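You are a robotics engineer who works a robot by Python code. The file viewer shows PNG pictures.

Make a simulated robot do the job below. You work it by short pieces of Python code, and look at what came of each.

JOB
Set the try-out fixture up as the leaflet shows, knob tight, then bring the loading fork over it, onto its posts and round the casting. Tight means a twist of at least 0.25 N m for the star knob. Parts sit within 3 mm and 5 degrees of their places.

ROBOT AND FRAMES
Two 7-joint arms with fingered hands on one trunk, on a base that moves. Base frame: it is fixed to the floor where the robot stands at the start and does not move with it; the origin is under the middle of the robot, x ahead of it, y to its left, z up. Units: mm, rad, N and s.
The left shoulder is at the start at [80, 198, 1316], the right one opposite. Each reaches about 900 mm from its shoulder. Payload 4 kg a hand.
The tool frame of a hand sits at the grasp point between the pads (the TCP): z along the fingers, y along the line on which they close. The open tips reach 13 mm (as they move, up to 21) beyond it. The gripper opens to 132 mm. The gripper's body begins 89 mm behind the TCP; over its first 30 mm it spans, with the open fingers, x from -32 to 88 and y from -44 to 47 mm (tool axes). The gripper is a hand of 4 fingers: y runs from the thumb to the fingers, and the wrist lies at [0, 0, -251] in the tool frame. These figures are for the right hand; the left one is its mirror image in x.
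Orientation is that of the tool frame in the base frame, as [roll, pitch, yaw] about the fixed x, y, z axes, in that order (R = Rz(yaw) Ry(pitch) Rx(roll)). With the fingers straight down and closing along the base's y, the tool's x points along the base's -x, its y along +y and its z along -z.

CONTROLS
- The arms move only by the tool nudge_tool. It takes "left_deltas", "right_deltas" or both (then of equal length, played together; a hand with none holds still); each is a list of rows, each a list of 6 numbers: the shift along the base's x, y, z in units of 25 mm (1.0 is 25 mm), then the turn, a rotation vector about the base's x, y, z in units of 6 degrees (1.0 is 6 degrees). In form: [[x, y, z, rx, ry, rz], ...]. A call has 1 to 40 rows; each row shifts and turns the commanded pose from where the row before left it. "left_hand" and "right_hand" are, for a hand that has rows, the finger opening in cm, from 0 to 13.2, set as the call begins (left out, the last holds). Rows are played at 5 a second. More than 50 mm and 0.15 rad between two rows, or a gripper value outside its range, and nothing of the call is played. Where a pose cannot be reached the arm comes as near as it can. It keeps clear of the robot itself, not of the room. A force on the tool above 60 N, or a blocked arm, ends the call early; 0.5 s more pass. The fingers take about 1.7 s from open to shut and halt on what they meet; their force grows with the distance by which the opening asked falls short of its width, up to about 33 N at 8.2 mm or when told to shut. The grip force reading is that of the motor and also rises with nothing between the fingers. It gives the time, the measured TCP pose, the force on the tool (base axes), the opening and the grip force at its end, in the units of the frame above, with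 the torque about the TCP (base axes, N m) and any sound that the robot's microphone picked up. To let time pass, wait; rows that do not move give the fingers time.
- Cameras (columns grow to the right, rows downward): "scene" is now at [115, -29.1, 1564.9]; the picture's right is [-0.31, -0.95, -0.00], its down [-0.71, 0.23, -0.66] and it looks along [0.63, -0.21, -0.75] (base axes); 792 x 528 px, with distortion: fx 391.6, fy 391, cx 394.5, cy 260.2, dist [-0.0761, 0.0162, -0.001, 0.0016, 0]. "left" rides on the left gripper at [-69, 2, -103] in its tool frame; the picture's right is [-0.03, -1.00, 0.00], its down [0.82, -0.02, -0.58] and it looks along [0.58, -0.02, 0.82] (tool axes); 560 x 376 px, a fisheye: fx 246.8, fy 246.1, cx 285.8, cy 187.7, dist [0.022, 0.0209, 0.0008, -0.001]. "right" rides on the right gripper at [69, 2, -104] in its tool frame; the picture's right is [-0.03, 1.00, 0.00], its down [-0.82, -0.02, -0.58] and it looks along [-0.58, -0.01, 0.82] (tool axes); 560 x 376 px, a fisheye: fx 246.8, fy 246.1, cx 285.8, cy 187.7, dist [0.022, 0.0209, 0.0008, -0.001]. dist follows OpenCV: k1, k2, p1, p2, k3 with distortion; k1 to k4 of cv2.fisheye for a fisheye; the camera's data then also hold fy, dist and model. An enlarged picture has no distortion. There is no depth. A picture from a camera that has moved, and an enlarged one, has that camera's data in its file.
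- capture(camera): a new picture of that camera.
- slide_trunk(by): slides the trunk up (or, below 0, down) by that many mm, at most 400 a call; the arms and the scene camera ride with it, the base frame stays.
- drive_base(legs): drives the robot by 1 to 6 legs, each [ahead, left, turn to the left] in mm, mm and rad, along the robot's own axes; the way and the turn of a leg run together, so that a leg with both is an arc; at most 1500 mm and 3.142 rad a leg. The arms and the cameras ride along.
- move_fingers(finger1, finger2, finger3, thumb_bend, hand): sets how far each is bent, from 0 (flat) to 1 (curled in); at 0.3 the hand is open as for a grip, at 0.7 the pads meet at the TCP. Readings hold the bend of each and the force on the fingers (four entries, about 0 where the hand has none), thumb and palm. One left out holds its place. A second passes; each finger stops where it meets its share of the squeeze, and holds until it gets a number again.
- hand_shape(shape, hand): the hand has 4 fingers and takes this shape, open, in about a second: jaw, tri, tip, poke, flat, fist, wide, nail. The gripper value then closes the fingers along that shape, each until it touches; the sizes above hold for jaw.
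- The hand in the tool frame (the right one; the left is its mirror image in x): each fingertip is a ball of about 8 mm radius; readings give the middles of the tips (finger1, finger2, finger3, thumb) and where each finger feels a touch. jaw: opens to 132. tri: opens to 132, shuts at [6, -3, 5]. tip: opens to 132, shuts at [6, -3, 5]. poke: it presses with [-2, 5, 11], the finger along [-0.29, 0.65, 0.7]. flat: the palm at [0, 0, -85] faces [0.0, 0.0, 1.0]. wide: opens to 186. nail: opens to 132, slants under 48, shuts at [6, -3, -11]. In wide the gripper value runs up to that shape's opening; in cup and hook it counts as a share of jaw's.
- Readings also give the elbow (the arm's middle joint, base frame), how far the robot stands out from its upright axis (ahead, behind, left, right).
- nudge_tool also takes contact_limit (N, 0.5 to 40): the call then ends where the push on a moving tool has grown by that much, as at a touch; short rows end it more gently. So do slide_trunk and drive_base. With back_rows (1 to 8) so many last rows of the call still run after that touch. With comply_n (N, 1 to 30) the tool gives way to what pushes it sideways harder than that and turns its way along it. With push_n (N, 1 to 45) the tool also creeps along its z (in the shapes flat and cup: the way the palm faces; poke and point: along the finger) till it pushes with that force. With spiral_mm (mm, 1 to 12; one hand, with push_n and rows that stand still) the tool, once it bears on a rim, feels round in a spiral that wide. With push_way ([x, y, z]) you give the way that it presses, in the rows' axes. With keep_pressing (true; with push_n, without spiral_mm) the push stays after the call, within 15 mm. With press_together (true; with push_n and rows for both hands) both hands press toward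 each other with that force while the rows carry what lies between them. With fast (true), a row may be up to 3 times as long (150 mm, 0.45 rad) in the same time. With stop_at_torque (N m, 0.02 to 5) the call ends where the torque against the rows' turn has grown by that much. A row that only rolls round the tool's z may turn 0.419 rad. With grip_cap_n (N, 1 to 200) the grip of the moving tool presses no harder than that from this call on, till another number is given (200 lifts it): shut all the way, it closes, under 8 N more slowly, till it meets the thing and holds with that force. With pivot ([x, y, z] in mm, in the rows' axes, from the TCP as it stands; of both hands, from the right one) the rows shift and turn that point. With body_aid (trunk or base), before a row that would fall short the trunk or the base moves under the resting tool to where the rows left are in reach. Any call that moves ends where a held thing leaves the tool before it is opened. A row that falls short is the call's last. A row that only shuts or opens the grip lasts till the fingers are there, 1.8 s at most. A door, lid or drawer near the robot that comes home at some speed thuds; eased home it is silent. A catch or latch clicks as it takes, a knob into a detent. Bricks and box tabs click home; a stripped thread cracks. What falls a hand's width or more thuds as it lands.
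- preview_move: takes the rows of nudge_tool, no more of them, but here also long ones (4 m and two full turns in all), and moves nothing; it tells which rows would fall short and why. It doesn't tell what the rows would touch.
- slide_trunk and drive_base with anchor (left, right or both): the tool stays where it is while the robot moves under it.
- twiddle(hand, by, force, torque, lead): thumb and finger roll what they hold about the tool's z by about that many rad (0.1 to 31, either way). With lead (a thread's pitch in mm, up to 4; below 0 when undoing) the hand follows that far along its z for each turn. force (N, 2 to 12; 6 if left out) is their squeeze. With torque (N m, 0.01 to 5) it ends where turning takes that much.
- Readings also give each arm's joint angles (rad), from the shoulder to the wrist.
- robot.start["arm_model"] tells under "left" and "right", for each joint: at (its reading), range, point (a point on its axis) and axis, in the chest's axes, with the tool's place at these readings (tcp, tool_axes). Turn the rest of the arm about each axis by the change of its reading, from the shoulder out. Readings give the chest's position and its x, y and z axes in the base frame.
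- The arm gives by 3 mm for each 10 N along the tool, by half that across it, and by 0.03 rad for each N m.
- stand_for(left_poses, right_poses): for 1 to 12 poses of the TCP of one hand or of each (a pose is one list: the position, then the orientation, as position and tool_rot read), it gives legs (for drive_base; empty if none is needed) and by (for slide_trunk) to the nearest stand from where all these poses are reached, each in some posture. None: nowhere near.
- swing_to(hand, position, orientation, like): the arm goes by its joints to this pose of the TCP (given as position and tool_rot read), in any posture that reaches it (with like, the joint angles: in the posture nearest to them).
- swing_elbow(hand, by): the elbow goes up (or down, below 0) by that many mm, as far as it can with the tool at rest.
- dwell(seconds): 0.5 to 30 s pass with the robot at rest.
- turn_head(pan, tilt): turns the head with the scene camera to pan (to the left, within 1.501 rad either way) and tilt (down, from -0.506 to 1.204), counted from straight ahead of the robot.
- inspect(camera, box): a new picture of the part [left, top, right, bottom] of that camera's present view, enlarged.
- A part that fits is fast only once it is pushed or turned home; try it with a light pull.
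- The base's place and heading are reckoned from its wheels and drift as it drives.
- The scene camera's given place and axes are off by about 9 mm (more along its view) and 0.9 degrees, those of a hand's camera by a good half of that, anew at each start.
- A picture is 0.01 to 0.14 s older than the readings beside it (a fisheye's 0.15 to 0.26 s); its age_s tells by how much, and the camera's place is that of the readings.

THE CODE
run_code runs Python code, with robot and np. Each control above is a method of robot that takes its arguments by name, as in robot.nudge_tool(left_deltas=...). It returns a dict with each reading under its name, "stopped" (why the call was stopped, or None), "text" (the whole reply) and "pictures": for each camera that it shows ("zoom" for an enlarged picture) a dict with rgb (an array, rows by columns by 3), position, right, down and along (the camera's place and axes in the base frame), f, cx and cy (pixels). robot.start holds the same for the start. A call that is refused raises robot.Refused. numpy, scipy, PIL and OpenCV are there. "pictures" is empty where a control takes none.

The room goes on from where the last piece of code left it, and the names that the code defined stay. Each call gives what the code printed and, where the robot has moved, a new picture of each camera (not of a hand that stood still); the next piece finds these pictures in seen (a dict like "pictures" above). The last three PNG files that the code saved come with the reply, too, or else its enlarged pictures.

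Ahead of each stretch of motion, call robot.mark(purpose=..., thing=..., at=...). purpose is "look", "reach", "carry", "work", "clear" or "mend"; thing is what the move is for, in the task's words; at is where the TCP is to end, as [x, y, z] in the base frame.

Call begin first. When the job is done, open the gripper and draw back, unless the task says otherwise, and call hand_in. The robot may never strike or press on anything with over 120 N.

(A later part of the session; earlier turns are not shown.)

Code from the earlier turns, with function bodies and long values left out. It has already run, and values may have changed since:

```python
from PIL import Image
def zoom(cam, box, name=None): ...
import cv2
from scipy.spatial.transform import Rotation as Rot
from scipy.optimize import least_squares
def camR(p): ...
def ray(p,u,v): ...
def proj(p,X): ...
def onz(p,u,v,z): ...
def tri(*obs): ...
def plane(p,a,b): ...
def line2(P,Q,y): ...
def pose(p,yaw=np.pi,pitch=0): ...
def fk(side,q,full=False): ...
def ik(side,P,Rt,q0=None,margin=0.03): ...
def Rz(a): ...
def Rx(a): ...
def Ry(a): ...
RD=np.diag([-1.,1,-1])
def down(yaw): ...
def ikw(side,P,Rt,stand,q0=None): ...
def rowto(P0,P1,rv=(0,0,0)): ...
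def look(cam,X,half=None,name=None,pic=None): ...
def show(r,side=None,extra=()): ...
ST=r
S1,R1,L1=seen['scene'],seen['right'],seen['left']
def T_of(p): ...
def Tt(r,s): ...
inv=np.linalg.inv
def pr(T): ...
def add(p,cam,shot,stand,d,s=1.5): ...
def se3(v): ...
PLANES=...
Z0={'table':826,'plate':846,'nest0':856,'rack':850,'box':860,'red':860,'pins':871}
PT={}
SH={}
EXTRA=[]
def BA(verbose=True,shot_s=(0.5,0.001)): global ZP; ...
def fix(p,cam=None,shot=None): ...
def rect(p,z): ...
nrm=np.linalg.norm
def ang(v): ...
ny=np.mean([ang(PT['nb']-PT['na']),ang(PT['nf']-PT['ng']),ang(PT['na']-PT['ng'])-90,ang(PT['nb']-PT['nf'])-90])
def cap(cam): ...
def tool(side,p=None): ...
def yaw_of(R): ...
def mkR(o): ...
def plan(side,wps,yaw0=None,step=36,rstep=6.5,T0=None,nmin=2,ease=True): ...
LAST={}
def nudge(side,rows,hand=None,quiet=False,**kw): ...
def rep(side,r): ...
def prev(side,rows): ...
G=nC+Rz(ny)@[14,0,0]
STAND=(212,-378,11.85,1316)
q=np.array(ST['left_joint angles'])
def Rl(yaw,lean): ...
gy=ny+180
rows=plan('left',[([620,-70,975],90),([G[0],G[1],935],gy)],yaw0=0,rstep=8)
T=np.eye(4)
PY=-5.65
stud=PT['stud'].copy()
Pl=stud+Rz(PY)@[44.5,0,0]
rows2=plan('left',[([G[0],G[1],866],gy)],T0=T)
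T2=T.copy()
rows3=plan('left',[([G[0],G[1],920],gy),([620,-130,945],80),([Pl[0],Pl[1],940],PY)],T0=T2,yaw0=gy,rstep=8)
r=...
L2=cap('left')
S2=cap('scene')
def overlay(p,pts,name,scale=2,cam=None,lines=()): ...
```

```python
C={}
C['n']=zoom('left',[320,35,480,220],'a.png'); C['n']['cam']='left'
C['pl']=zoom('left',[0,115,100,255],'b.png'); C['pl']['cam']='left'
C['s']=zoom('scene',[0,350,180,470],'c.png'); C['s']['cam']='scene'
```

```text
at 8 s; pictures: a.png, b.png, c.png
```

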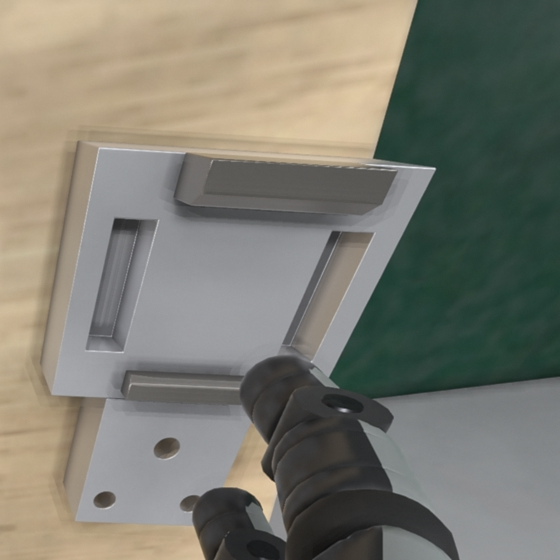

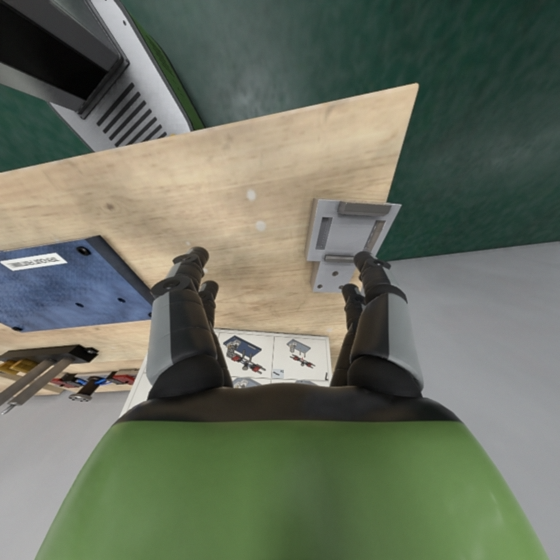

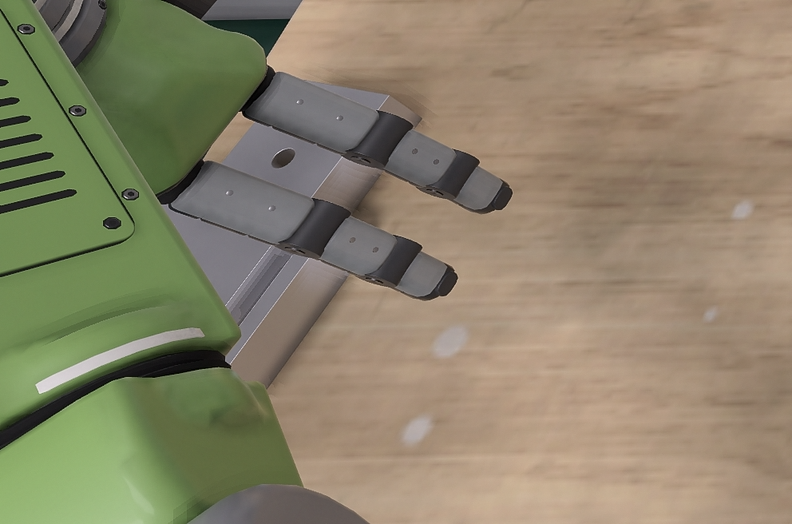

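```python
NEST={'a':(-38,48,0),'b':(38,48,0),'f':(38,-48,0),'g':(-38,-48,0),'c':(96.2,27.5,0),'e':(96.2,-27.5,0),'hL':(84.5,18,0),'hR':(84.5,-18,0),'hS':(58.5,0,0),
 'sL1':(20.5,39.4,0),'sL2':(20.5,26.4,0),'sL3':(-20.5,26.4,0),'sL4':(-20.5,39.4,0),'sR1':(20.5,-26.4,0),'sR2':(20.5,-39.4,0),'sR3':(-20.5,-39.4,0),'sR4':(-20.5,-26.4,0),
 'gb':(-38,-48,-27),'fb':(38,-48,-27),'eb':(96.2,-27.5,-27)}
def pnp(obs,model,x0,free=(0,1,2,3,4,5)):
    """obs: list of (corrected pic,{name:(u,v)}); x=(x,y,z,yaw,rx,ry)"""
    x0=np.array(x0,float); free=list(free)
    def Tm(x):
        T=np.eye(4); T[:3,:3]=Rot.from_rotvec([x[4],x[5],0],degrees=True).as_matrix()@Rz(x[3]); T[:3,3]=x[:3]; return T
    def f(y):
        x=x0.copy(); x[free]=y; T=Tm(x)
        return np.concatenate([proj(p,T[:3,:3]@np.array(model[k])+T[:3,3])-uv for p,d in obs for k,uv in d.items()])
    s=least_squares(f,x0[free]); x=x0.copy(); x[free]=s.x
    print('fit',x,'rms px %.2f'%np.sqrt(np.mean(s.fun**2)),'max %.1f'%np.abs(s.fun).max())
    return x,Tm(x)
on={'g':(99,146),'a':(436,168),'f':(52,396),'hS':(167,448),'hR':(104,499),'e':(76,521),'sR1':(124,352),'sR2':(85,350),'sR3':(115,218),'sR4':(159,220),'sL3':(332,231),'sL4':(375,233),'sL2':(280,345)}
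x,Tn=pnp([(fix(C['n']),on)],NEST,[650,230,869,-15,0,0])
x,Tn=pnp([(fix(C['n']),on)],NEST,[650,230,869,-15,0,0],free=(0,1,2,3))
print('scene hS',onz(fix(C['s']),284,157,869.5),Tn[:3,:3]@NEST['hS']+Tn[:3,3],'e',onz(fix(C['s']),390,96,869.5),Tn[:3,:3]@NEST['e']+Tn[:3,3])
for uv in ((416,83),(389,200)): print('table edge',onz(fix(C['pl']),*uv,843))
C['pl2']=zoom('left',[25,120,95,230],'a.png'); C['pl2']['cam']='left'
C['sp']=zoom('left',[195,20,295,120],'b.png'); C['sp']['cam']='left'
C['spl']=look('scene',[640,-190,861],name='c.png')
print(C['pl2']['f'])
```

```text
fit [656.03 235.09 869.53 -16.52  -0.79   0.98] rms px 2.79 max 12.1
fit [656.27 235.35 868.83 -16.55   0.     0.  ] rms px 2.84 max 12.7
scene hS [705.04 225.91 869.5 ] [712.34 218.68 868.83] e [732.41 187.97 869.5 ] [740.65 181.58 868.83]
table edge [540.19 297.59 843.  ]
table edge [631.97 294.9  843.  ]
791.5
at 8 s; pictures: a.png, b.png, c.png
```

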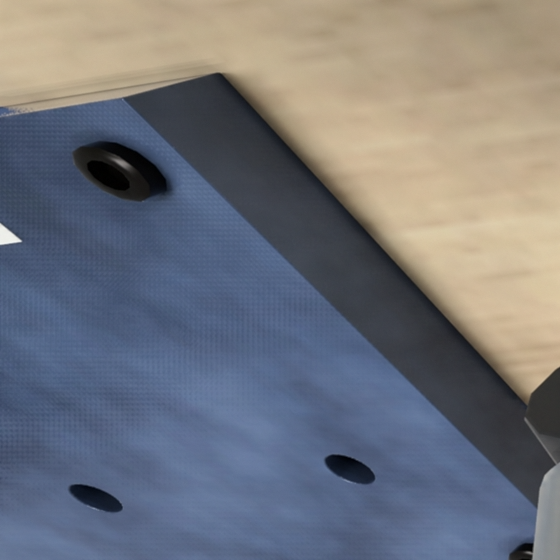

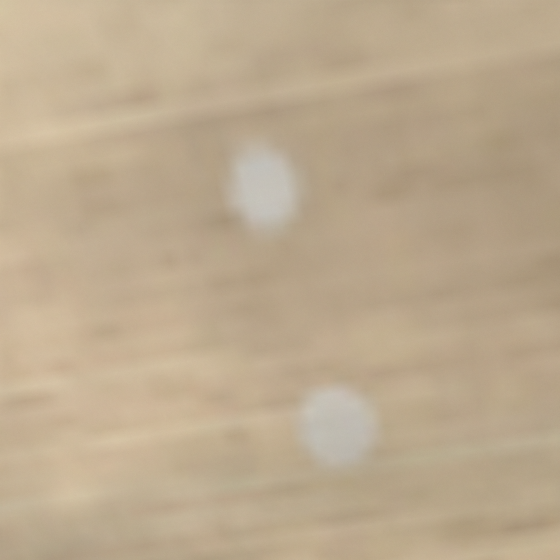

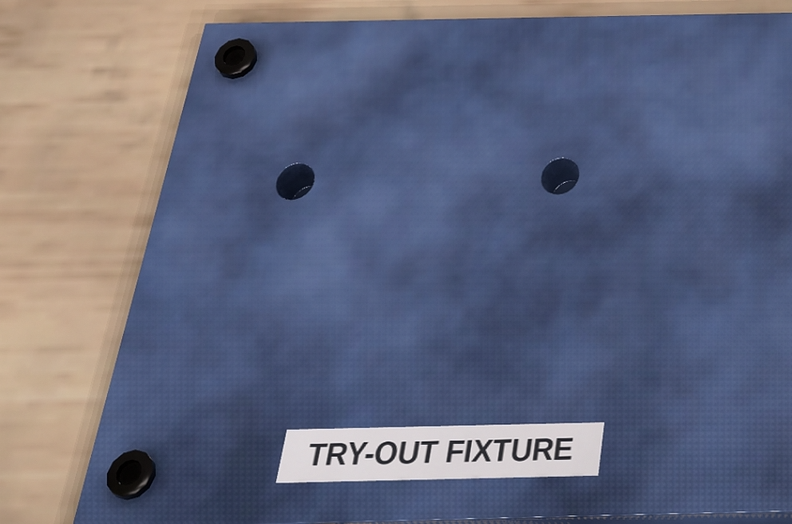

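```python
add(C['pl2'],'left','L2',1,{'pNL':(123,98),'phole1':(350,469),'phole2':(96,498),'plTL':(23,241)},1.5)
add(C['sp'],'left','L2',1,{'tspot6':(264,188),'tspot7':(338,426)},3)
add(C['s'],'scene','S2',1,{'tspot6':(416,430),'tspot7':(450,341),'mhS':(284,157),'me':(390,96)},1.5)
add(C['spl'],'scene','S2',1,{'pFL':(205,24),'phole1':(295,181),'phole2':(560,176),'plTL':(287,430),'plBL':(276,483),'plTR':(604,422),'plBR':(598,475)},1)
on.pop('sL2')
add(C['n'],'left','L2',1,{'m'+k:v for k,v in on.items()},1.5)
PLANES['nest1']=lambda n:n[0]=='m'; Z0['nest1']=869
def g2(P,Z,M):
    o=[Z['nest1']-Z['nest0']]
    for a,b in (('a','g'),('g','f'),('hR','a'),('hS','g'),('sR3','sL4'),('sR2','sL3')): o.append(nrm(P['m'+a]-P['m'+b])-nrm(P['n'+a]-P['n'+b]))
    return np.array(o)/0.3
EXTRA.append(g2)
sd=BA()
for n in ['stud','pinL','pinR','phole1','phole2','knob','postL','mhS']: print(n,PT[n],sd[n])
for s in SH: print(s,SH[s][:3],np.degrees(SH[s][3:]))
x,Tn=pnp([(fix(C['n']),on)],NEST,[650,230,869,-15,0,0],free=(0,1,2,3))
```

```text
scene [ 6.39 -8.3  -1.82] [0.02 0.78 0.38] sd [1.75 2.44 2.53] [0.13 0.15 0.14]
left [-0.66  0.61 -1.46] [ 0.01  0.12 -0.02] sd [0.87 1.86 2.28] [0.19 0.14 0.15]
right [-4.36  0.1   9.84] [ 0.07 -0.27  0.2 ] sd [1.74 2.14 3.01] [0.17 0.19 0.16]
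stand 0 [ 1.13 -1.75  0.21] [-0.    0.01  0.26]
{'table': np.float64(842.7), 'plate': np.float64(861.9), 'nest0': np.float64(870.0), 'rack': np.float64(866.3), 'box': np.float64(871.0), 'red': np.float64(868.0), 'pins': np.float64(881.3), 'nest1': np.float64(870.0)} sd [2.86 2.82 2.94 2.91 2.99 3.   2.82 2.93] rms mm 0.39 cost 34.876843233646554
outliers [('S0', 'kNR', np.float64(2.3))]
stud [ 599.08 -398.34  903.35] [1.06 0.83 2.81]
pinL [ 575.07 -377.55  881.34] [1.02 0.79 2.82]
pinR [ 571.4  -413.32  881.35] [1.11 0.84 2.82]
phole1 [ 681.02 -164.17  861.9 ] [0.6  0.67 2.83]
phole2 [ 672.08 -253.7   861.87] [0.75 0.71 2.84]
knob [ 838.88 -815.23  867.37] [2.46 1.8  3.03]
postL [ 828.96 -505.49  975.92] [1.86 1.33 3.03]
mhS [710.66 222.37 870.  ] [1.19 1.06 2.94]
L1 [-0.08  0.1  -0.04] [-0.01 -0.02  0.02]
R0 [ 0.16  0.35 -0.13] [-0.03  0.01  0.01]
R1 [-0.26 -0.35  0.23] [ 0.03 -0.02  0.  ]
S0 [ 0.21  0.16 -0.03] [-0.04  0.04  0.  ]
S1 [-0.07 -0.12 -0.03] [ 0.02 -0.03 -0.03]
L2 [ 0.07 -0.08  0.02] [ 0.01  0.02 -0.02]
S2 [-0.09 -0.11  0.05] [0.02 0.   0.03]
fit [655.32 239.05 869.31 -16.88   0.     0.  ] rms px 0.56 max 1.2
at 8 s; pictures: none, as the robot has not moved
```

```python
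ny=x[3]; gy=ny+180; G=Tn[:3,:3]@[14,0,0]+Tn[:3,3]
rows=plan('left',[([G[0]-2,G[1]-8,928],gy),([G[0],G[1],905],gy)])
if prev('left',rows):
    robot.mark(purpose='reach',thing='nest block',at=[float(G[0]),float(G[1]),866])
    r=nudge('left',rows)
    L3=cap('left')
    overlay(L3,[Tn[:3,:3]@np.array(v)+Tn[:3,3] for v in NEST.values()],'a.png')
    T=tool('left'); print(G)
```

```text
5 rows: every row is in reach
t 9.8 stopped: None | tool [669.41 234.99 903.72] yaw -196.64 zdir [-0.15 -0.32] | read [669.6, 235.7, 904.5]
   F [-0.5, 0.2, 0.1] M [0.01, 0.0, 0.03] w 131.9 g 0.0 ff [0.0, 0.0, 0.0, 0.1, 0.0, 0.0] q [0.565, 0.689, 0.419, 0.62, 2.396, 2.152, -0.241]
   > left joints allow a turn about the tool's z of: [2.793, -3.316]
[668.72 234.98 869.31]
at 10 s; pictures: scene, left, a.png
```

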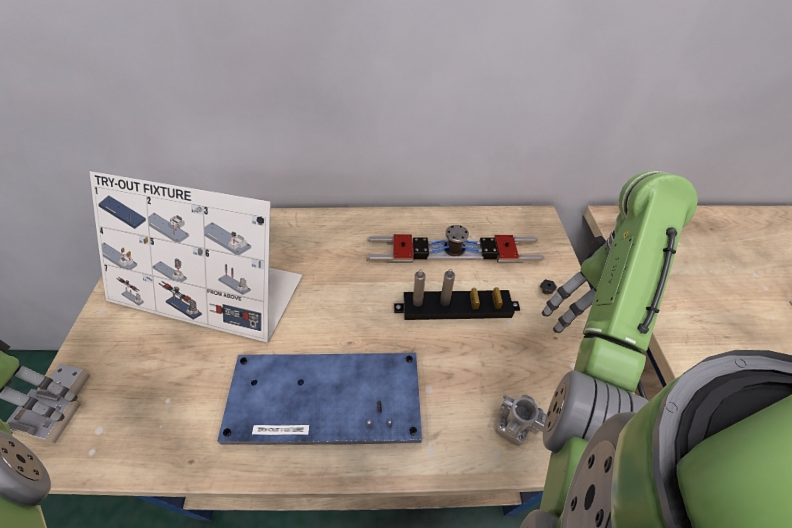

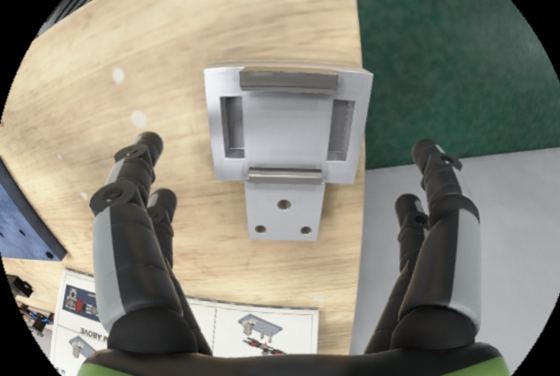

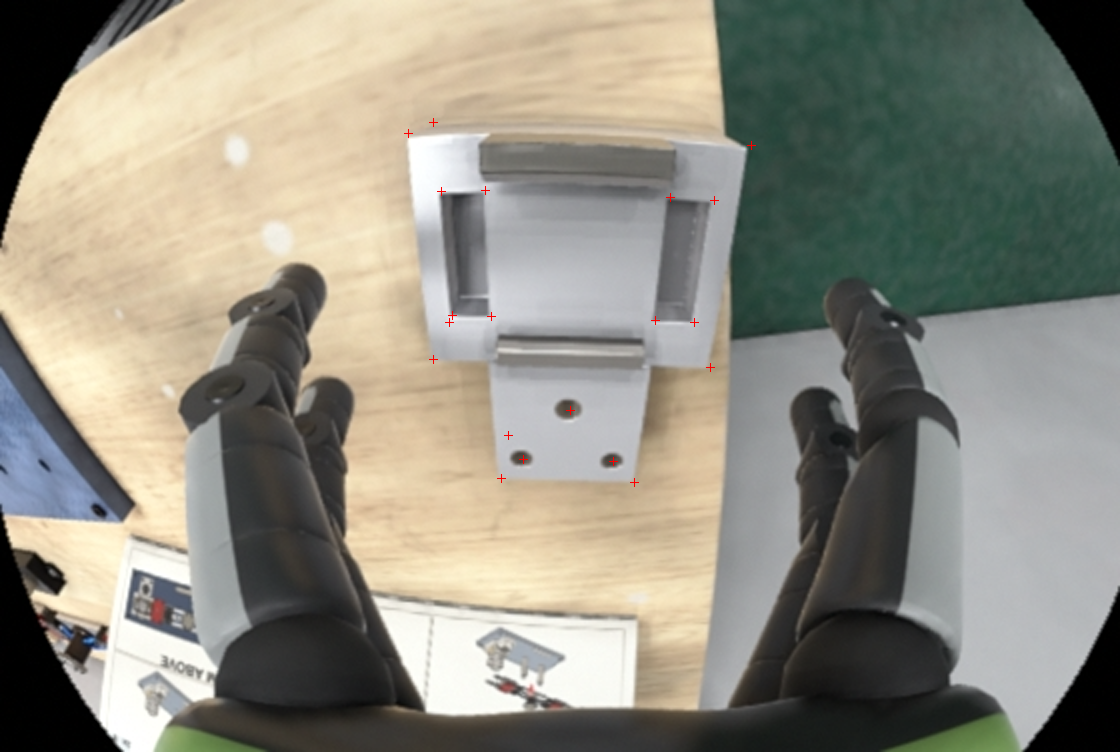

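```python
C['n3']=zoom('left',[190,55,390,255],'c.png'); C['n3']['cam']='left'
def tipview(side,name):
    p=cap(side); T=tool(side,p); r_=LAST.get(side,ST); ims=[]; out=[]
    for t in r_[side+'_fingertips']:
        X=T[:3,:3]@t+T[:3,3]; z=look(side,X,pic=p,half=30); q=fix(z); im=z['rgb'].copy()
        d=X-q['position']; D=nrm(d); d/=D; a=np.cross(d,[0,0,1.]); a/=nrm(a); b=np.cross(d,a)
        for th in np.arange(0,360,10):
            u,v=proj(q,X+8/np.sqrt(1-(8/D)**2)*(a*np.cos(np.radians(th))+b*np.sin(np.radians(th))))
            cv2.circle(im,(int(round(u)),int(round(v))),1,(255,0,0),-1)
        ims.append(im); out.append((z,X))
    Image.fromarray(np.vstack([np.hstack(ims[:2]),np.hstack(ims[2:])])).save(name); return out
tl=tipview('left','a.png'); tr=tipview('right','b.png')
```

```text
at 10 s; pictures: c.png, a.png, b.png
```

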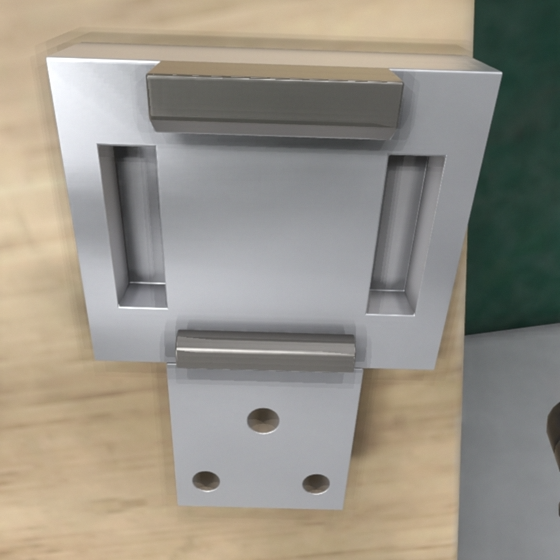

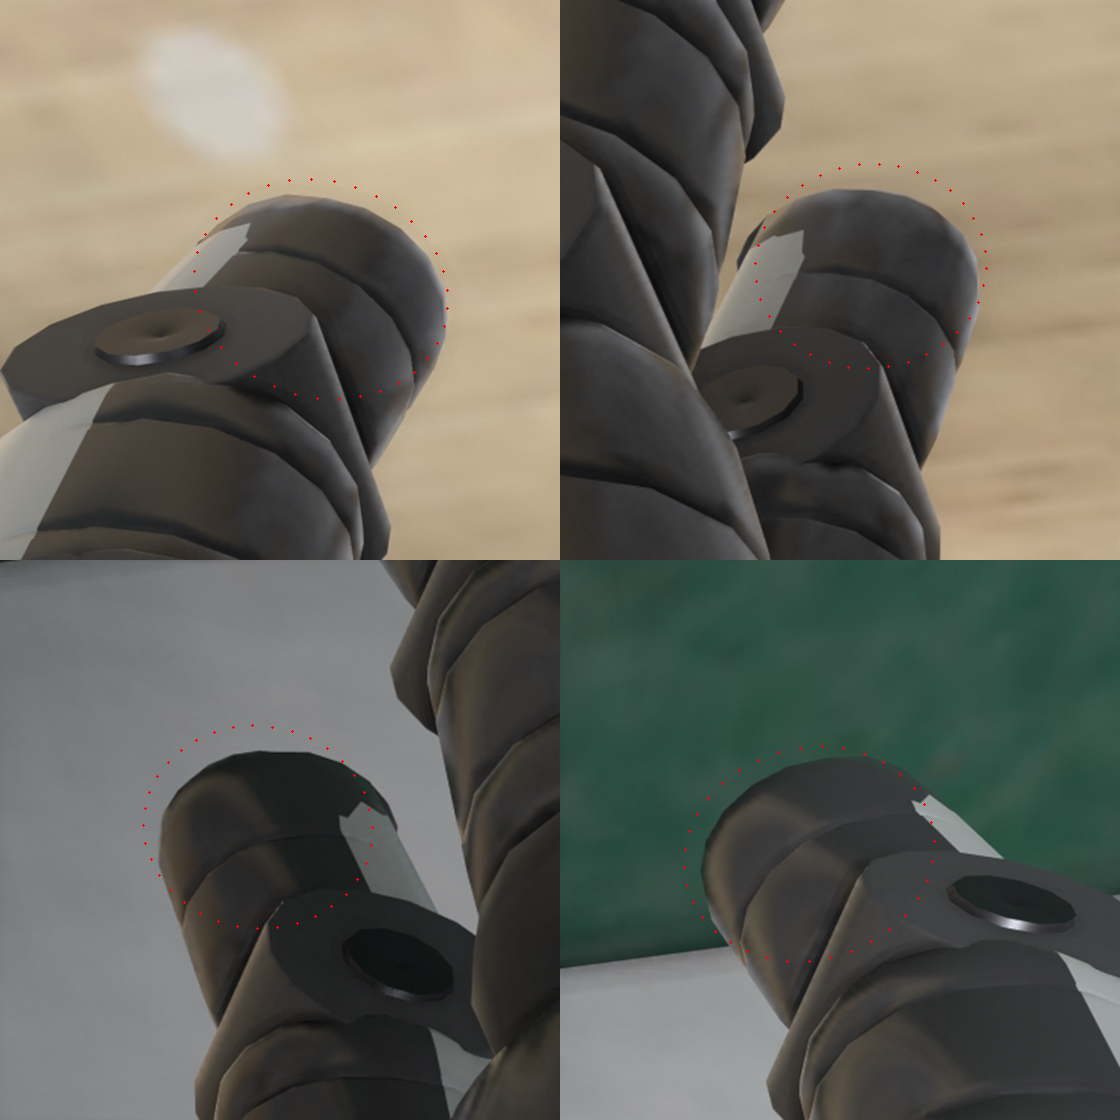

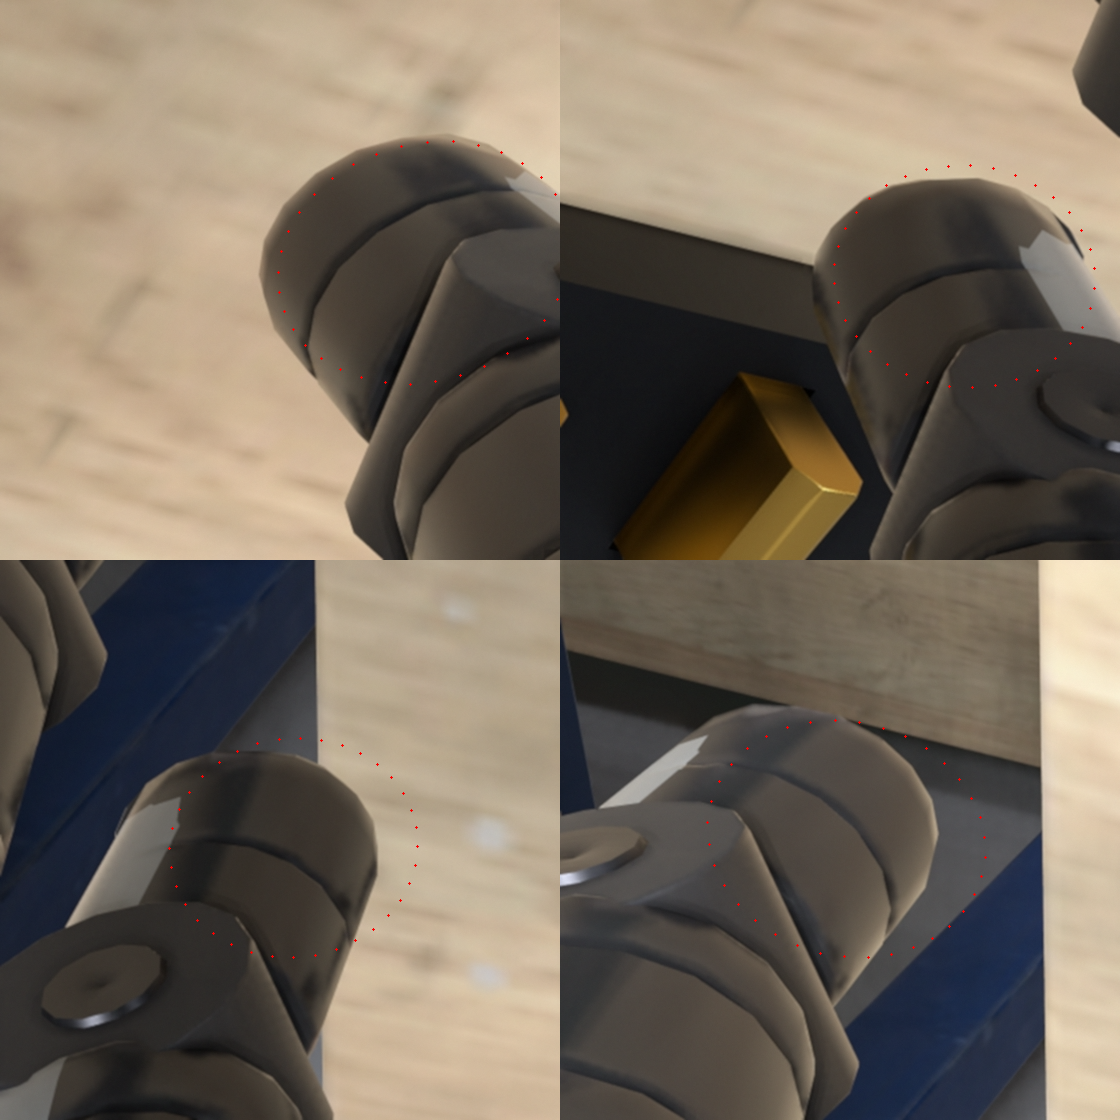

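```python
TIPC=[]
for side,tv,sh in (('left',tl,[(6,-2),(6,3),(6,3),(6,-4)]),('right',tr,[(-31,-24),(-31,-12),(-31,-12),(-31,-27)])):
    for (z,X),s in zip(tv,sh): TIPC.append((side,z,X,proj(fix(z),X)+s))
def g3(P,Z,M):
    o=[]
    for side,z,X,uv in TIPC:
        c=inv(T_of(z)@M[side])@np.r_[X,1]; o.append((np.array([z['cx'],z['cy']])+z['f']*c[:2]/c[2]-uv)/12)
    return np.concatenate(o)
EXTRA.append(g3)
on3={'g':(47,57),'a':(502,72),'f':(94,360),'hS':(263,421),'hR':(206,481),'hL':(316,483),'e':(177,505),'c':(342,509),'b':(435,369),'sR1':(167,308),'sR2':(118,306),'sR3':(97,144),'sR4':(157,145),'sL3':(387,154),'sL4':(445,155),'sL2':(366,313),'sL1':(415,315)}
add(C['n3'],'left','L3',1,{'m'+k:v for k,v in on3.items()},1.2)
sd=BA()
x,Tn=pnp([(fix(C['n3']),on3)],NEST,[650,230,869,-15,0,0],free=(0,1,2,3))
for k in on3: print(k,(inv(Tn)@np.r_[PT['m'+k],1])[:3],end='; ')
ny=x[3]; gy=ny+180; G=Tn[:3,:3]@[14,0,0]+Tn[:3,3]; print(G)
gz=x[2]-2.5
rows=plan('left',[([G[0],G[1],gz],gy)],step=15)
r=nudge('left',rows,hand=12.0)
r=nudge('left',[[0]*6]*2,hand=0)
print(r['left_fingertips'])
```

```text
scene [ 5.   -8.59 -0.28] [0.01 0.79 0.34] sd [1.35 1.75 1.08] [0.12 0.09 0.07]
left [-1.    0.7  -1.69] [ 0.05  0.1  -0.06] sd [0.52 0.6  0.61] [0.16 0.1  0.08]
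right [-2.26  1.4  10.04] [ 0.12 -0.29  0.17] sd [0.65 0.54 0.6 ] [0.14 0.17 0.11]
stand 0 [ 1.19 -2.63  0.2 ] [-0.    0.01  0.26]
{'table': np.float64(843.5), 'plate': np.float64(862.5), 'nest0': np.float64(870.1), 'rack': np.float64(867.0), 'box': np.float64(871.6), 'red': np.float64(868.6), 'pins': np.float64(882.0), 'nest1': np.float64(870.1)} sd [0.79 0.74 0.92 0.94 1.08 1.11 0.75 0.88] rms mm 0.38 cost 41.03864904956032
outliers [('S0', 'kNR', np.float64(2.3))]
fit [655.97 237.98 868.57 -16.77   0.     0.  ] rms px 0.85 max 2.1
g [-38.58 -47.46   1.45]; a [-38.64  47.6    1.55]; f [ 36.75 -47.78   1.59]; hS [57.05  0.16  1.55]; hR [ 82.78 -17.95   1.5 ]; hL [82.44 18.    1.55]; e [ 94.23 -27.76   1.62]; c [94.33 27.72  1.55]; b [36.53 48.03  1.55]; sR1 [ 19.53 -26.22   1.58]; sR2 [ 19.47 -39.26   1.51]; sR3 [-21.43 -39.16   1.57]; sR4 [-21.6  -25.84   1.51]; sL3 [-21.33  26.03   1.59]; sL4 [-21.51  39.1    1.59]; sL2 [19.33 26.35  1.55]; sL1 [19.5  39.41  1.55]; [669.37 233.94 868.57]
t 11.5 stopped: None | tool [669.28 235.52 866.59] yaw -196.74 zdir [0.29 0.16] | read [667.9, 234.6, 866.7]
   F [-0.4, -0.5, 1.0] M [-0.02, -0.02, 0.03] w 120.0 g 0.0 ff [0.1, 0.0, 0.0, 0.0, 0.0, 0.1] q [0.564, 0.698, 0.325, 0.627, 2.475, 2.014, -0.162]
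   > left joints allow a turn about the tool's z of: [2.967, -3.142]
t 13.8 stopped: None | tool [669.13 235.39 866.07] yaw -196.74 zdir [0.27 0.14] | read [667.7, 234.5, 865.3]
   F [-0.1, -1.0, -1.1] M [0.0, 0.03, 0.0] w 85.6 g 32.7 ff [30.3, 30.1, 29.5, 0.0, 29.7, 0.1] q [0.564, 0.698, 0.323, 0.627, 2.475, 2.012, -0.161]
   > left_mean force: [-0.06, -0.47, 0.07]
   > left_touch: [[-17.7, 48.4, 5.1], [18.1, 47.9, 4.8], [18.4, -48.2, 5.9], [-18.2, -48.0, 4.1]]
   > right_mean force: [0.09, 0.23, 0.04]
   > left joints allow a turn about the tool's z of: [2.967, -3.142]
[[-17.9, 52.9, 5.1], [17.8, 53.9, 4.7], [18.2, -52.1, 5.7], [-17.9, -51.7, 5.2]]
at 14 s; pictures: scene, left
```

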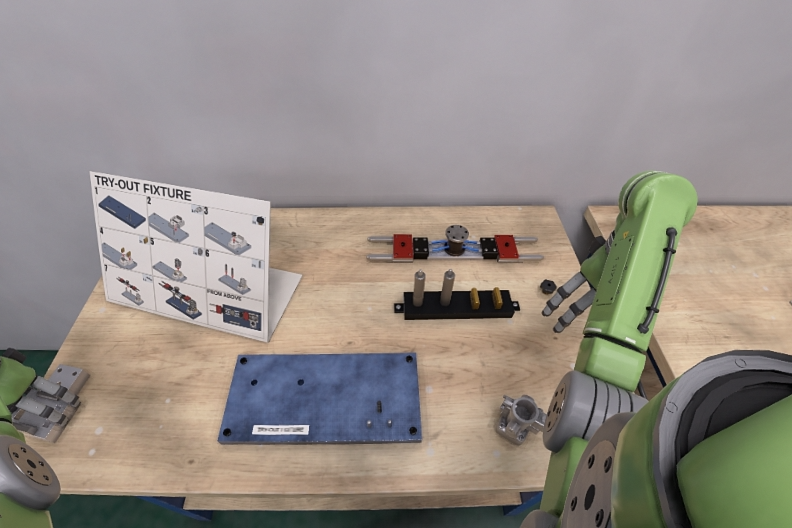

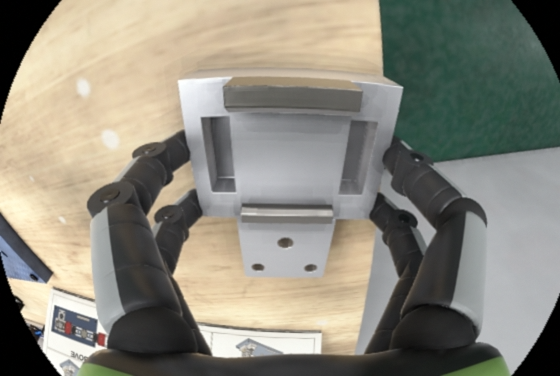

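```python
NEST={'a':(-37.7,47.8,0),'b':(37.7,47.8,0),'f':(37.7,-47.8,0),'g':(-37.7,-47.8,0),'c':(95.4,27.7,0),'e':(95.4,-27.7,0),'hL':(83.7,18,0),'hR':(83.7,-18,0),'hS':(58.1,0,0),
 'sL1':(20.5,39.3,0),'sL2':(20.5,26.2,0),'sL3':(-20.5,26.2,0),'sL4':(-20.5,39.3,0),'sR1':(20.5,-26.2,0),'sR2':(20.5,-39.3,0),'sR3':(-20.5,-39.3,0),'sR4':(-20.5,-26.2,0),
 'gb':(-37.7,-47.8,-26.7),'fb':(37.7,-47.8,-26.7),'eb':(95.4,-27.7,-26.7),'cb':(95.4,27.7,-26.7)}
PY=np.mean([ang(PT['pNL']-PT['pNR'])-90,ang(PT['pFL']-PT['pFR'])-90]); stud=PT['stud'].copy(); print(PY,stud,PT['pinL'],PT['pinR'])
Pl=stud+Rz(PY)@[44.5,0,0]
T=tool('left'); P=T[:3,3]
rows=plan('left',[(P+[0,0,30],gy),([655,170,935],gy-15),([630,-130,955],75),([Pl[0]-3,Pl[1]+30,950],PY+5),([Pl[0],Pl[1],940],PY)],yaw0=gy,rstep=7)
if prev('left',rows):
    robot.mark(purpose='carry',thing='nest block',at=[float(Pl[0]),float(Pl[1]),885])
    r=nudge('left',rows)
    D={}
    D['n']=zoom('left',[170,60,410,300],'a.png'); D['n']['cam']='left'
    D['s']=look('scene',[610,-398,900],name='b.png')
```

```text
-5.736010709536032 [ 599.5  -397.45  904.02] [ 575.55 -376.74  882.03] [ 571.93 -412.4   882.05]
27 rows: every row is in reach
t 19.7 stopped: None | tool [ 645.36 -406.25  939.75] yaw -6.08 zdir [0.04 0.01] | read [641.7, -405.4, 940.3]
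   F [0.4, -0.2, -8.6] M [-0.02, -0.04, 0.0] w 85.5 g 33.0 ff [29.7, 29.8, 30.1, 0.1, 29.5, 0.0] q [-0.75, -0.106, 1.363, 0.646, 2.199, 2.442, -2.073]
   > left_touch: [[-17.2, 47.7, 4.9], [18.5, 48.4, 4.6], [18.2, -47.9, 5.0], [-18.2, -48.3, 4.2]]
   > left joints allow a turn about the tool's z of: [1.047, -5.411]
at 20 s; pictures: scene, left, a.png, b.png
```

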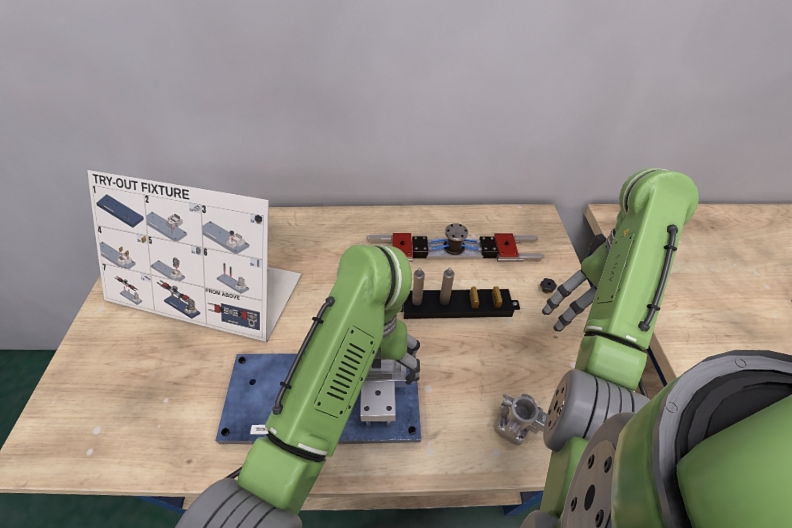

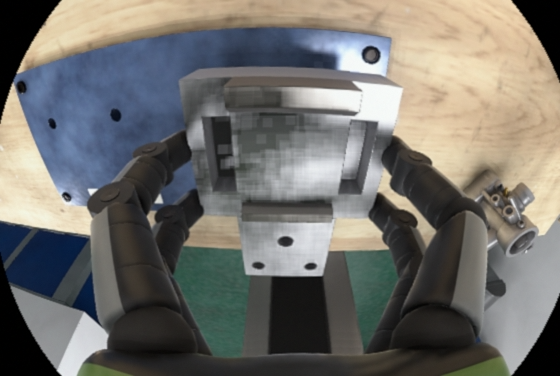

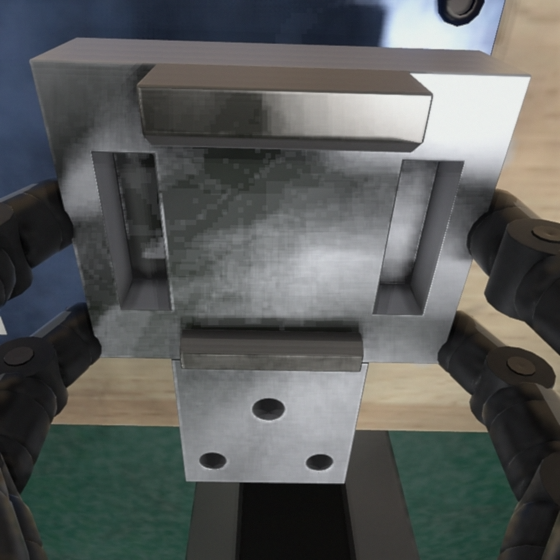

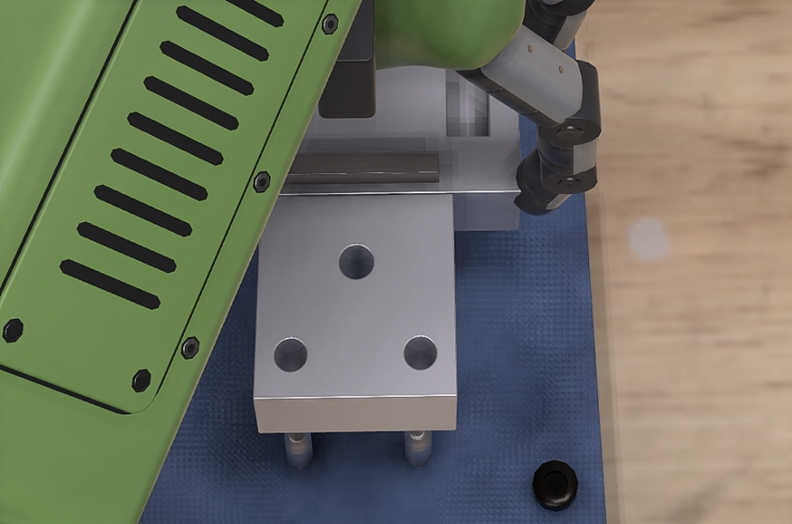

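```python
D['l1']=zoom('left',[340,10,434,104],'a.png'); D['l1']['cam']='left'
D['l2']=zoom('left',[40,85,135,150],'b.png'); D['l2']['cam']='left'
D['s2']=zoom('scene',[205,340,433,452],'c.png'); D['s2']['cam']='scene'
```

```text
at 20 s; pictures: a.png, b.png, c.png
```

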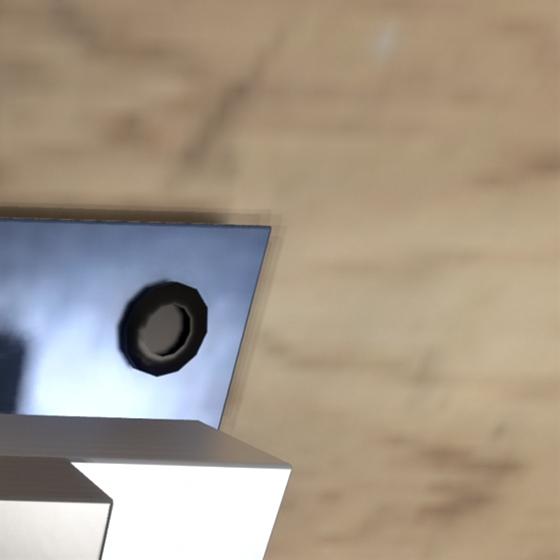

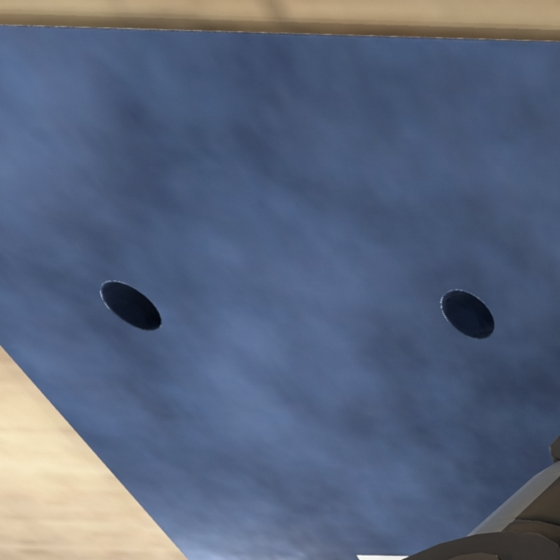

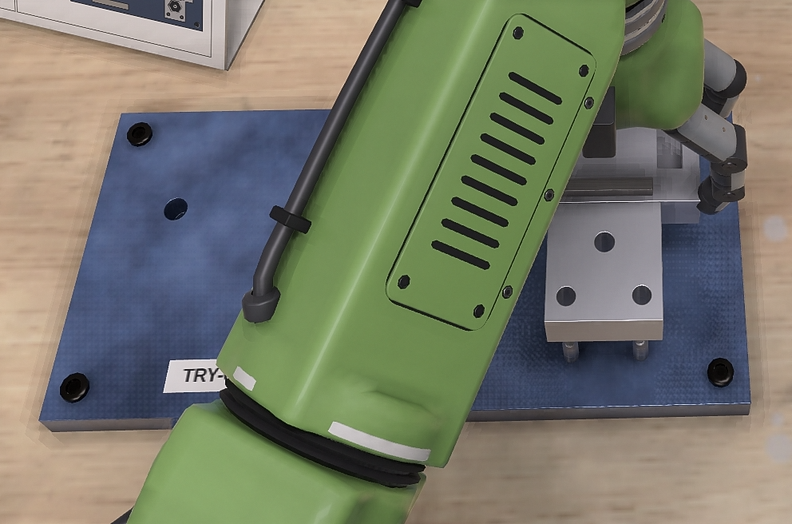

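```python
add(D['l1'],'left','L4',1,{'pFR':(271,227)},1.5); add(D['l1'],'left','L4',1,{'tspot2':(385,42)},4)
add(D['l2'],'left','L4',1,{'phole1':(130,305),'phole2':(467,314),'plTL':(357,555)},1.5)
add(D['s2'],'scene','S4',1,{'pFL':(122,113),'pNL':(39,420),'pNR':(750,403),'phole1':(176,209),'plTL':(169,360),'plBL':(163,393),'tNR':(749,415)},0.8)
add(D['s'],'scene','S4',1,{'tspot1':(649,239)},2.5)
sd=BA()
for s in ('L4','S4'): print(s,SH[s][:3],np.degrees(SH[s][3:]))
o1={'g':(31,61),'a':(531,76),'f':(101,357),'b':(438,364),'hS':(268,409),'hR':(212,461),'hL':(319,462),'e':(187,482),'c':(345,483),'sR3':(91,151),'sR4':(156,153),'sR1':(172,310),'sR2':(121,309),'sL3':(401,158),'sL4':(464,161),'sL2':(374,313),'sL1':(425,315),'gb':(78,38)}
o2={'hS':(356,261),'hL':(420,352),'hR':(290,354),'c':(457,395),'e':(254,398),'cb':(456,430),'eb':(258,433),'b':(520,190)}
fl=fix(D['n'],shot='L4'); fs=fix(D['s'],shot='S4')
for ob in ([(fl,o1)],[(fs,o2)],[(fl,o1),(fs,o2)]):
    x,Th=pnp(ob,NEST,[658,-405,943,174,0,0]) if len(ob)>1 or ob[0][0] is fl else pnp(ob,NEST,np.r_[x],free=(0,1,3))
    for k,t in (('hS','stud'),('hL','pinR'),('hR','pinL')):
        b=Th[:3,:3]@(np.array(NEST[k])+[0,0,-26.7])+Th[:3,3]; print('  ',k,b,'target-hole',PT[t]-b)
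```

```text
scene [ 5.97 -8.52 -0.19] [0.05 0.78 0.35] sd [1.35 1.69 1.05] [0.12 0.09 0.07]
left [-1.29  0.78 -1.41] [-0.02  0.12 -0.11] sd [0.52 0.58 0.61] [0.15 0.1  0.08]
right [-2.17  1.37 10.18] [ 0.1  -0.41  0.19] sd [0.67 0.54 0.62] [0.14 0.17 0.11]
stand 0 [ 1.36 -2.71  0.14] [-0.01  0.    0.26]
{'table': np.float64(843.2), 'plate': np.float64(862.2), 'nest0': np.float64(869.8), 'rack': np.float64(866.9), 'box': np.float64(871.4), 'red': np.float64(868.5), 'pins': np.float64(881.7), 'nest1': np.float64(869.8)} sd [0.8  0.74 0.91 0.95 1.08 1.11 0.77 0.88] rms mm 0.38 cost 65.54819143659589
outliers [('S0', 'kNR', np.float64(2.3))]
L4 [-2.53  2.24  0.42] [-0.06 -0.04 -0.11]
S4 [ 0.02 -0.14  0.05] [ 0.03 -0.   -0.  ]
fit [ 657.63 -405.06  943.6   174.      0.17   -0.35] rms px 0.97 max 2.3
   hS [ 600.02 -398.91  916.57] target-hole [ -0.04   0.58 -12.9 ]
   hL [ 572.68 -414.14  916.36] target-hole [ -0.3    0.85 -34.64]
   hR [ 576.44 -378.34  916.49] target-hole [ -0.42   0.73 -34.79]
fit [ 657.64 -405.23  943.6   174.24    0.17   -0.35] rms px 0.97 max 2.1
   hS [ 600.   -399.32  916.57] target-hole [ -0.02   0.99 -12.9 ]
   hL [ 572.72 -414.66  916.36] target-hole [ -0.35   1.36 -34.63]
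   hR [ 576.34 -378.84  916.48] target-hole [ -0.33   1.23 -34.79]
fit [ 657.65 -405.08  943.61  174.17   -0.02   -0.31] rms px 1.09 max 2.3
   hS [ 600.   -399.18  916.6 ] target-hole [ -0.02   0.85 -12.93]
   hL [ 572.7  -414.48  916.45] target-hole [ -0.32   1.19 -34.73]
   hR [ 576.36 -378.67  916.46] target-hole [ -0.35   1.06 -34.77]
at 20 s; pictures: none, as the robot has not moved
```

```python
def lin(d,n,rot=(0,0,0)): return [list(map(float,np.r_[np.array(d)/25/n,np.array(rot)/6/n]))]*n
rows=lin([-0.2,1.0,-8],2,(0,0.3,0.1))+lin([0,0,-50],10)
r=nudge('left',rows,contact_limit=10)
D['s3']=look('scene',[610,-398,880],name='a.png')
```

```text
t 22.5 stopped: None | tool [ 644.77 -405.02  886.3 ] yaw -5.86 zdir [ 0.06 -0.26] | read [641.4, -403.1, 886.5]
   F [-2.6, 2.6, -0.1] M [0.02, 0.14, -0.02] w 85.5 g 33.0 ff [30.3, 30.5, 29.4, 0.0, 28.8, 0.0] q [-0.747, -0.099, 1.192, 0.721, 2.316, 2.278, -1.96]
   > left_touch: [[-17.6, 47.9, 5.5], [18.8, 47.6, 5.4], [18.3, -47.8, 4.9], [-18.1, -47.6, 3.2]]
   > left joints allow a turn about the tool's z of: [1.222, -5.411]
at 22 s; pictures: scene, left, a.png
```

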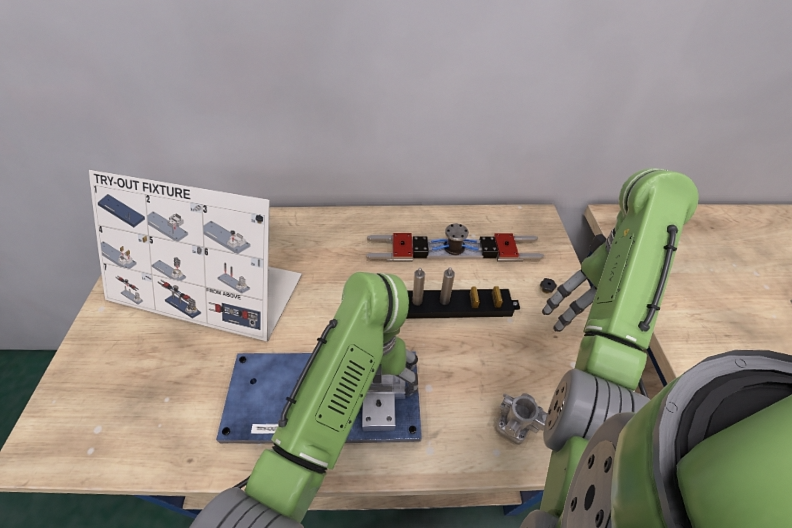

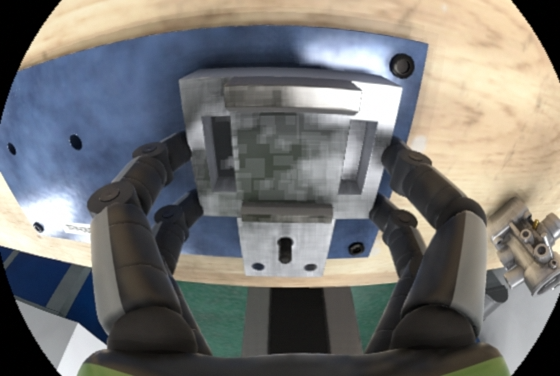

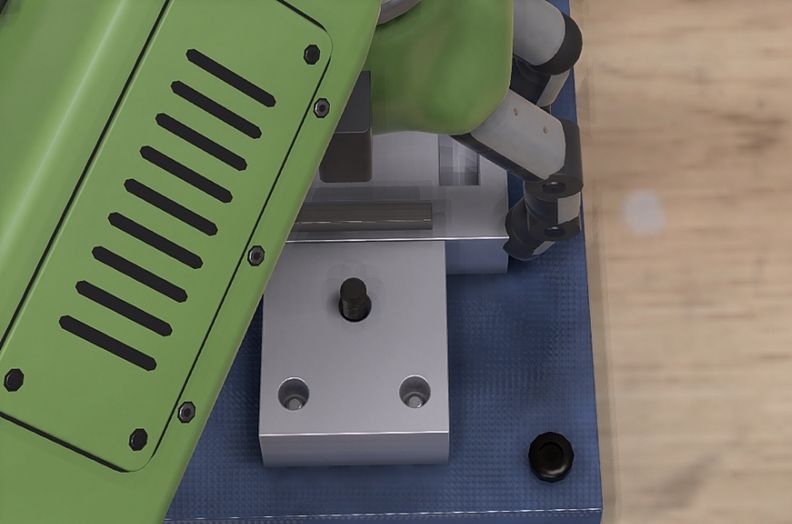

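```python
o3={'hS':(355,306),'hL':(414,391),'hR':(293,393),'c':(450,431),'e':(259,434),'cb':(448,463),'eb':(264,466),'b':(510,237)}
x,Th=pnp([(fix(D['s3']),o3)],NEST,[657.6,-404,889,174.3,0,0],free=(0,1,2,3))
T=tool('left'); P=T[:3,3]
q=np.array(r['left_joint angles'])
for PP,o in (([560,-10,960],(108,0,0)),([560,-10,960],(108,-8,-5)),([570,0,970],(108,0,0))):
    print(*ikw('left',PP,mkR(o),STAND,np.r_[q[:6],-0.8]))
PARK=([565,-5,962],(108,0,0))
rows=plan('left',[(P+[0,0,45],PY),(P+[-8,60,75],PY+15),([600,-160,965],70),PARK],yaw0=0,rstep=8)
rows=[[0]*6]*2+rows
if prev('left',rows):
    robot.mark(purpose='clear',thing='nest block',at=PARK[0])
    r=nudge('left',[[0]*6],hand=13.2)
    r=nudge('left',rows[2:])
```

```text
fit [ 656.16 -404.66  893.56  174.05    0.      0.  ] rms px 0.61 max 1.2
[ 0.26 -0.66  1.63  1.02  2.03  2.66 -1.26] 0.0010701579526960008
[ 0.38 -0.67  1.63  1.02  2.23  2.63 -1.29] 0.0009446334798148457
[ 0.27 -0.58  1.63  0.96  1.99  2.7  -1.32] 0.0012542561224382531
20 rows: every row is in reach
t 25.5 stopped: None | tool [ 644.72 -402.7   887.83] yaw -6.00 zdir [-0.2  -0.07] | read [642.3, -401.6, 886.6]
   F [0.1, -0.2, 0.6] M [0.04, 0.02, -0.01] w 132.4 g 0.1 ff [0.0, 0.1, 0.1, 0.0, 0.0, 0.1] q [-0.744, -0.105, 1.201, 0.719, 2.311, 2.286, -1.969]
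   > left_mean force: [-0.2, 0.39, -1.13]
   > right_mean force: [0.07, 0.19, 0.16]
   > left joints allow a turn about the tool's z of: [1.222, -5.411]
t 29.6 stopped: None | tool [562.92  -2.22 959.25] yaw -251.97 zdir [ 0.03 -0.29] | read [561.6, -2.2, 958.9]
   F [0.0, 0.0, 0.3] M [0.01, -0.01, -0.02] w 132.4 g 0.0 ff [0.1, 0.0, 0.0, 0.1, 0.0, 0.0] q [0.295, -0.593, 1.546, 1.096, 1.89, 2.819, -1.442]
   > left joints allow a turn about the tool's z of: [1.571, -4.363]
at 30 s; pictures: scene, left
```

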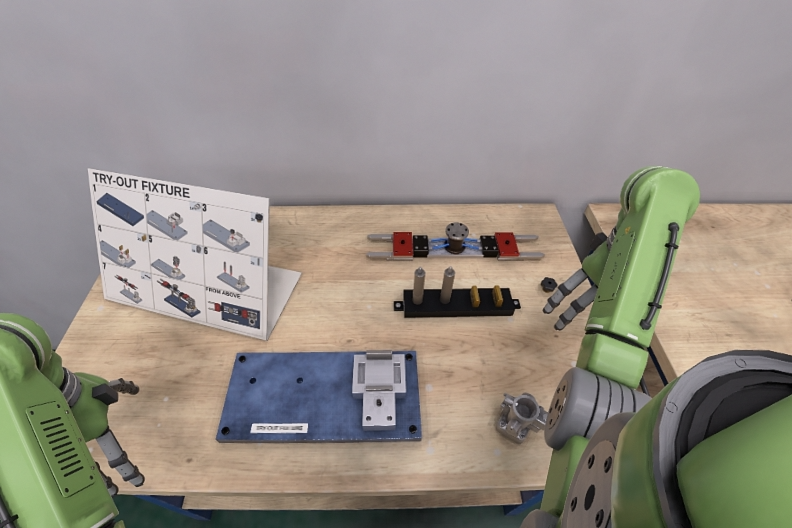

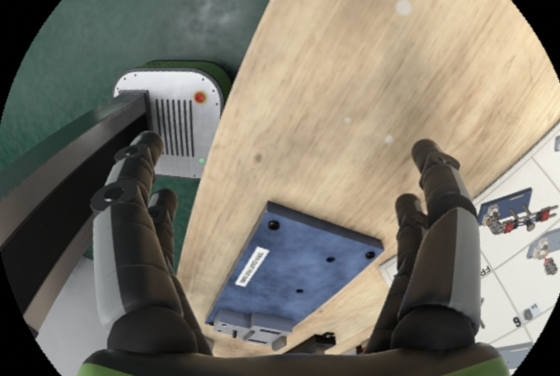

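```python
E={}
E['ln']=look('left',[630,-400,880],name='a.png',half=50)
E['sn']=look('scene',[640,-400,885],name='b.png')
E['rk']=look('right',PT['knob'],name='c.png',half=35)
E['sk']=look('scene',PT['knob'])
```

```text
at 30 s; pictures: a.png, b.png, c.png
```

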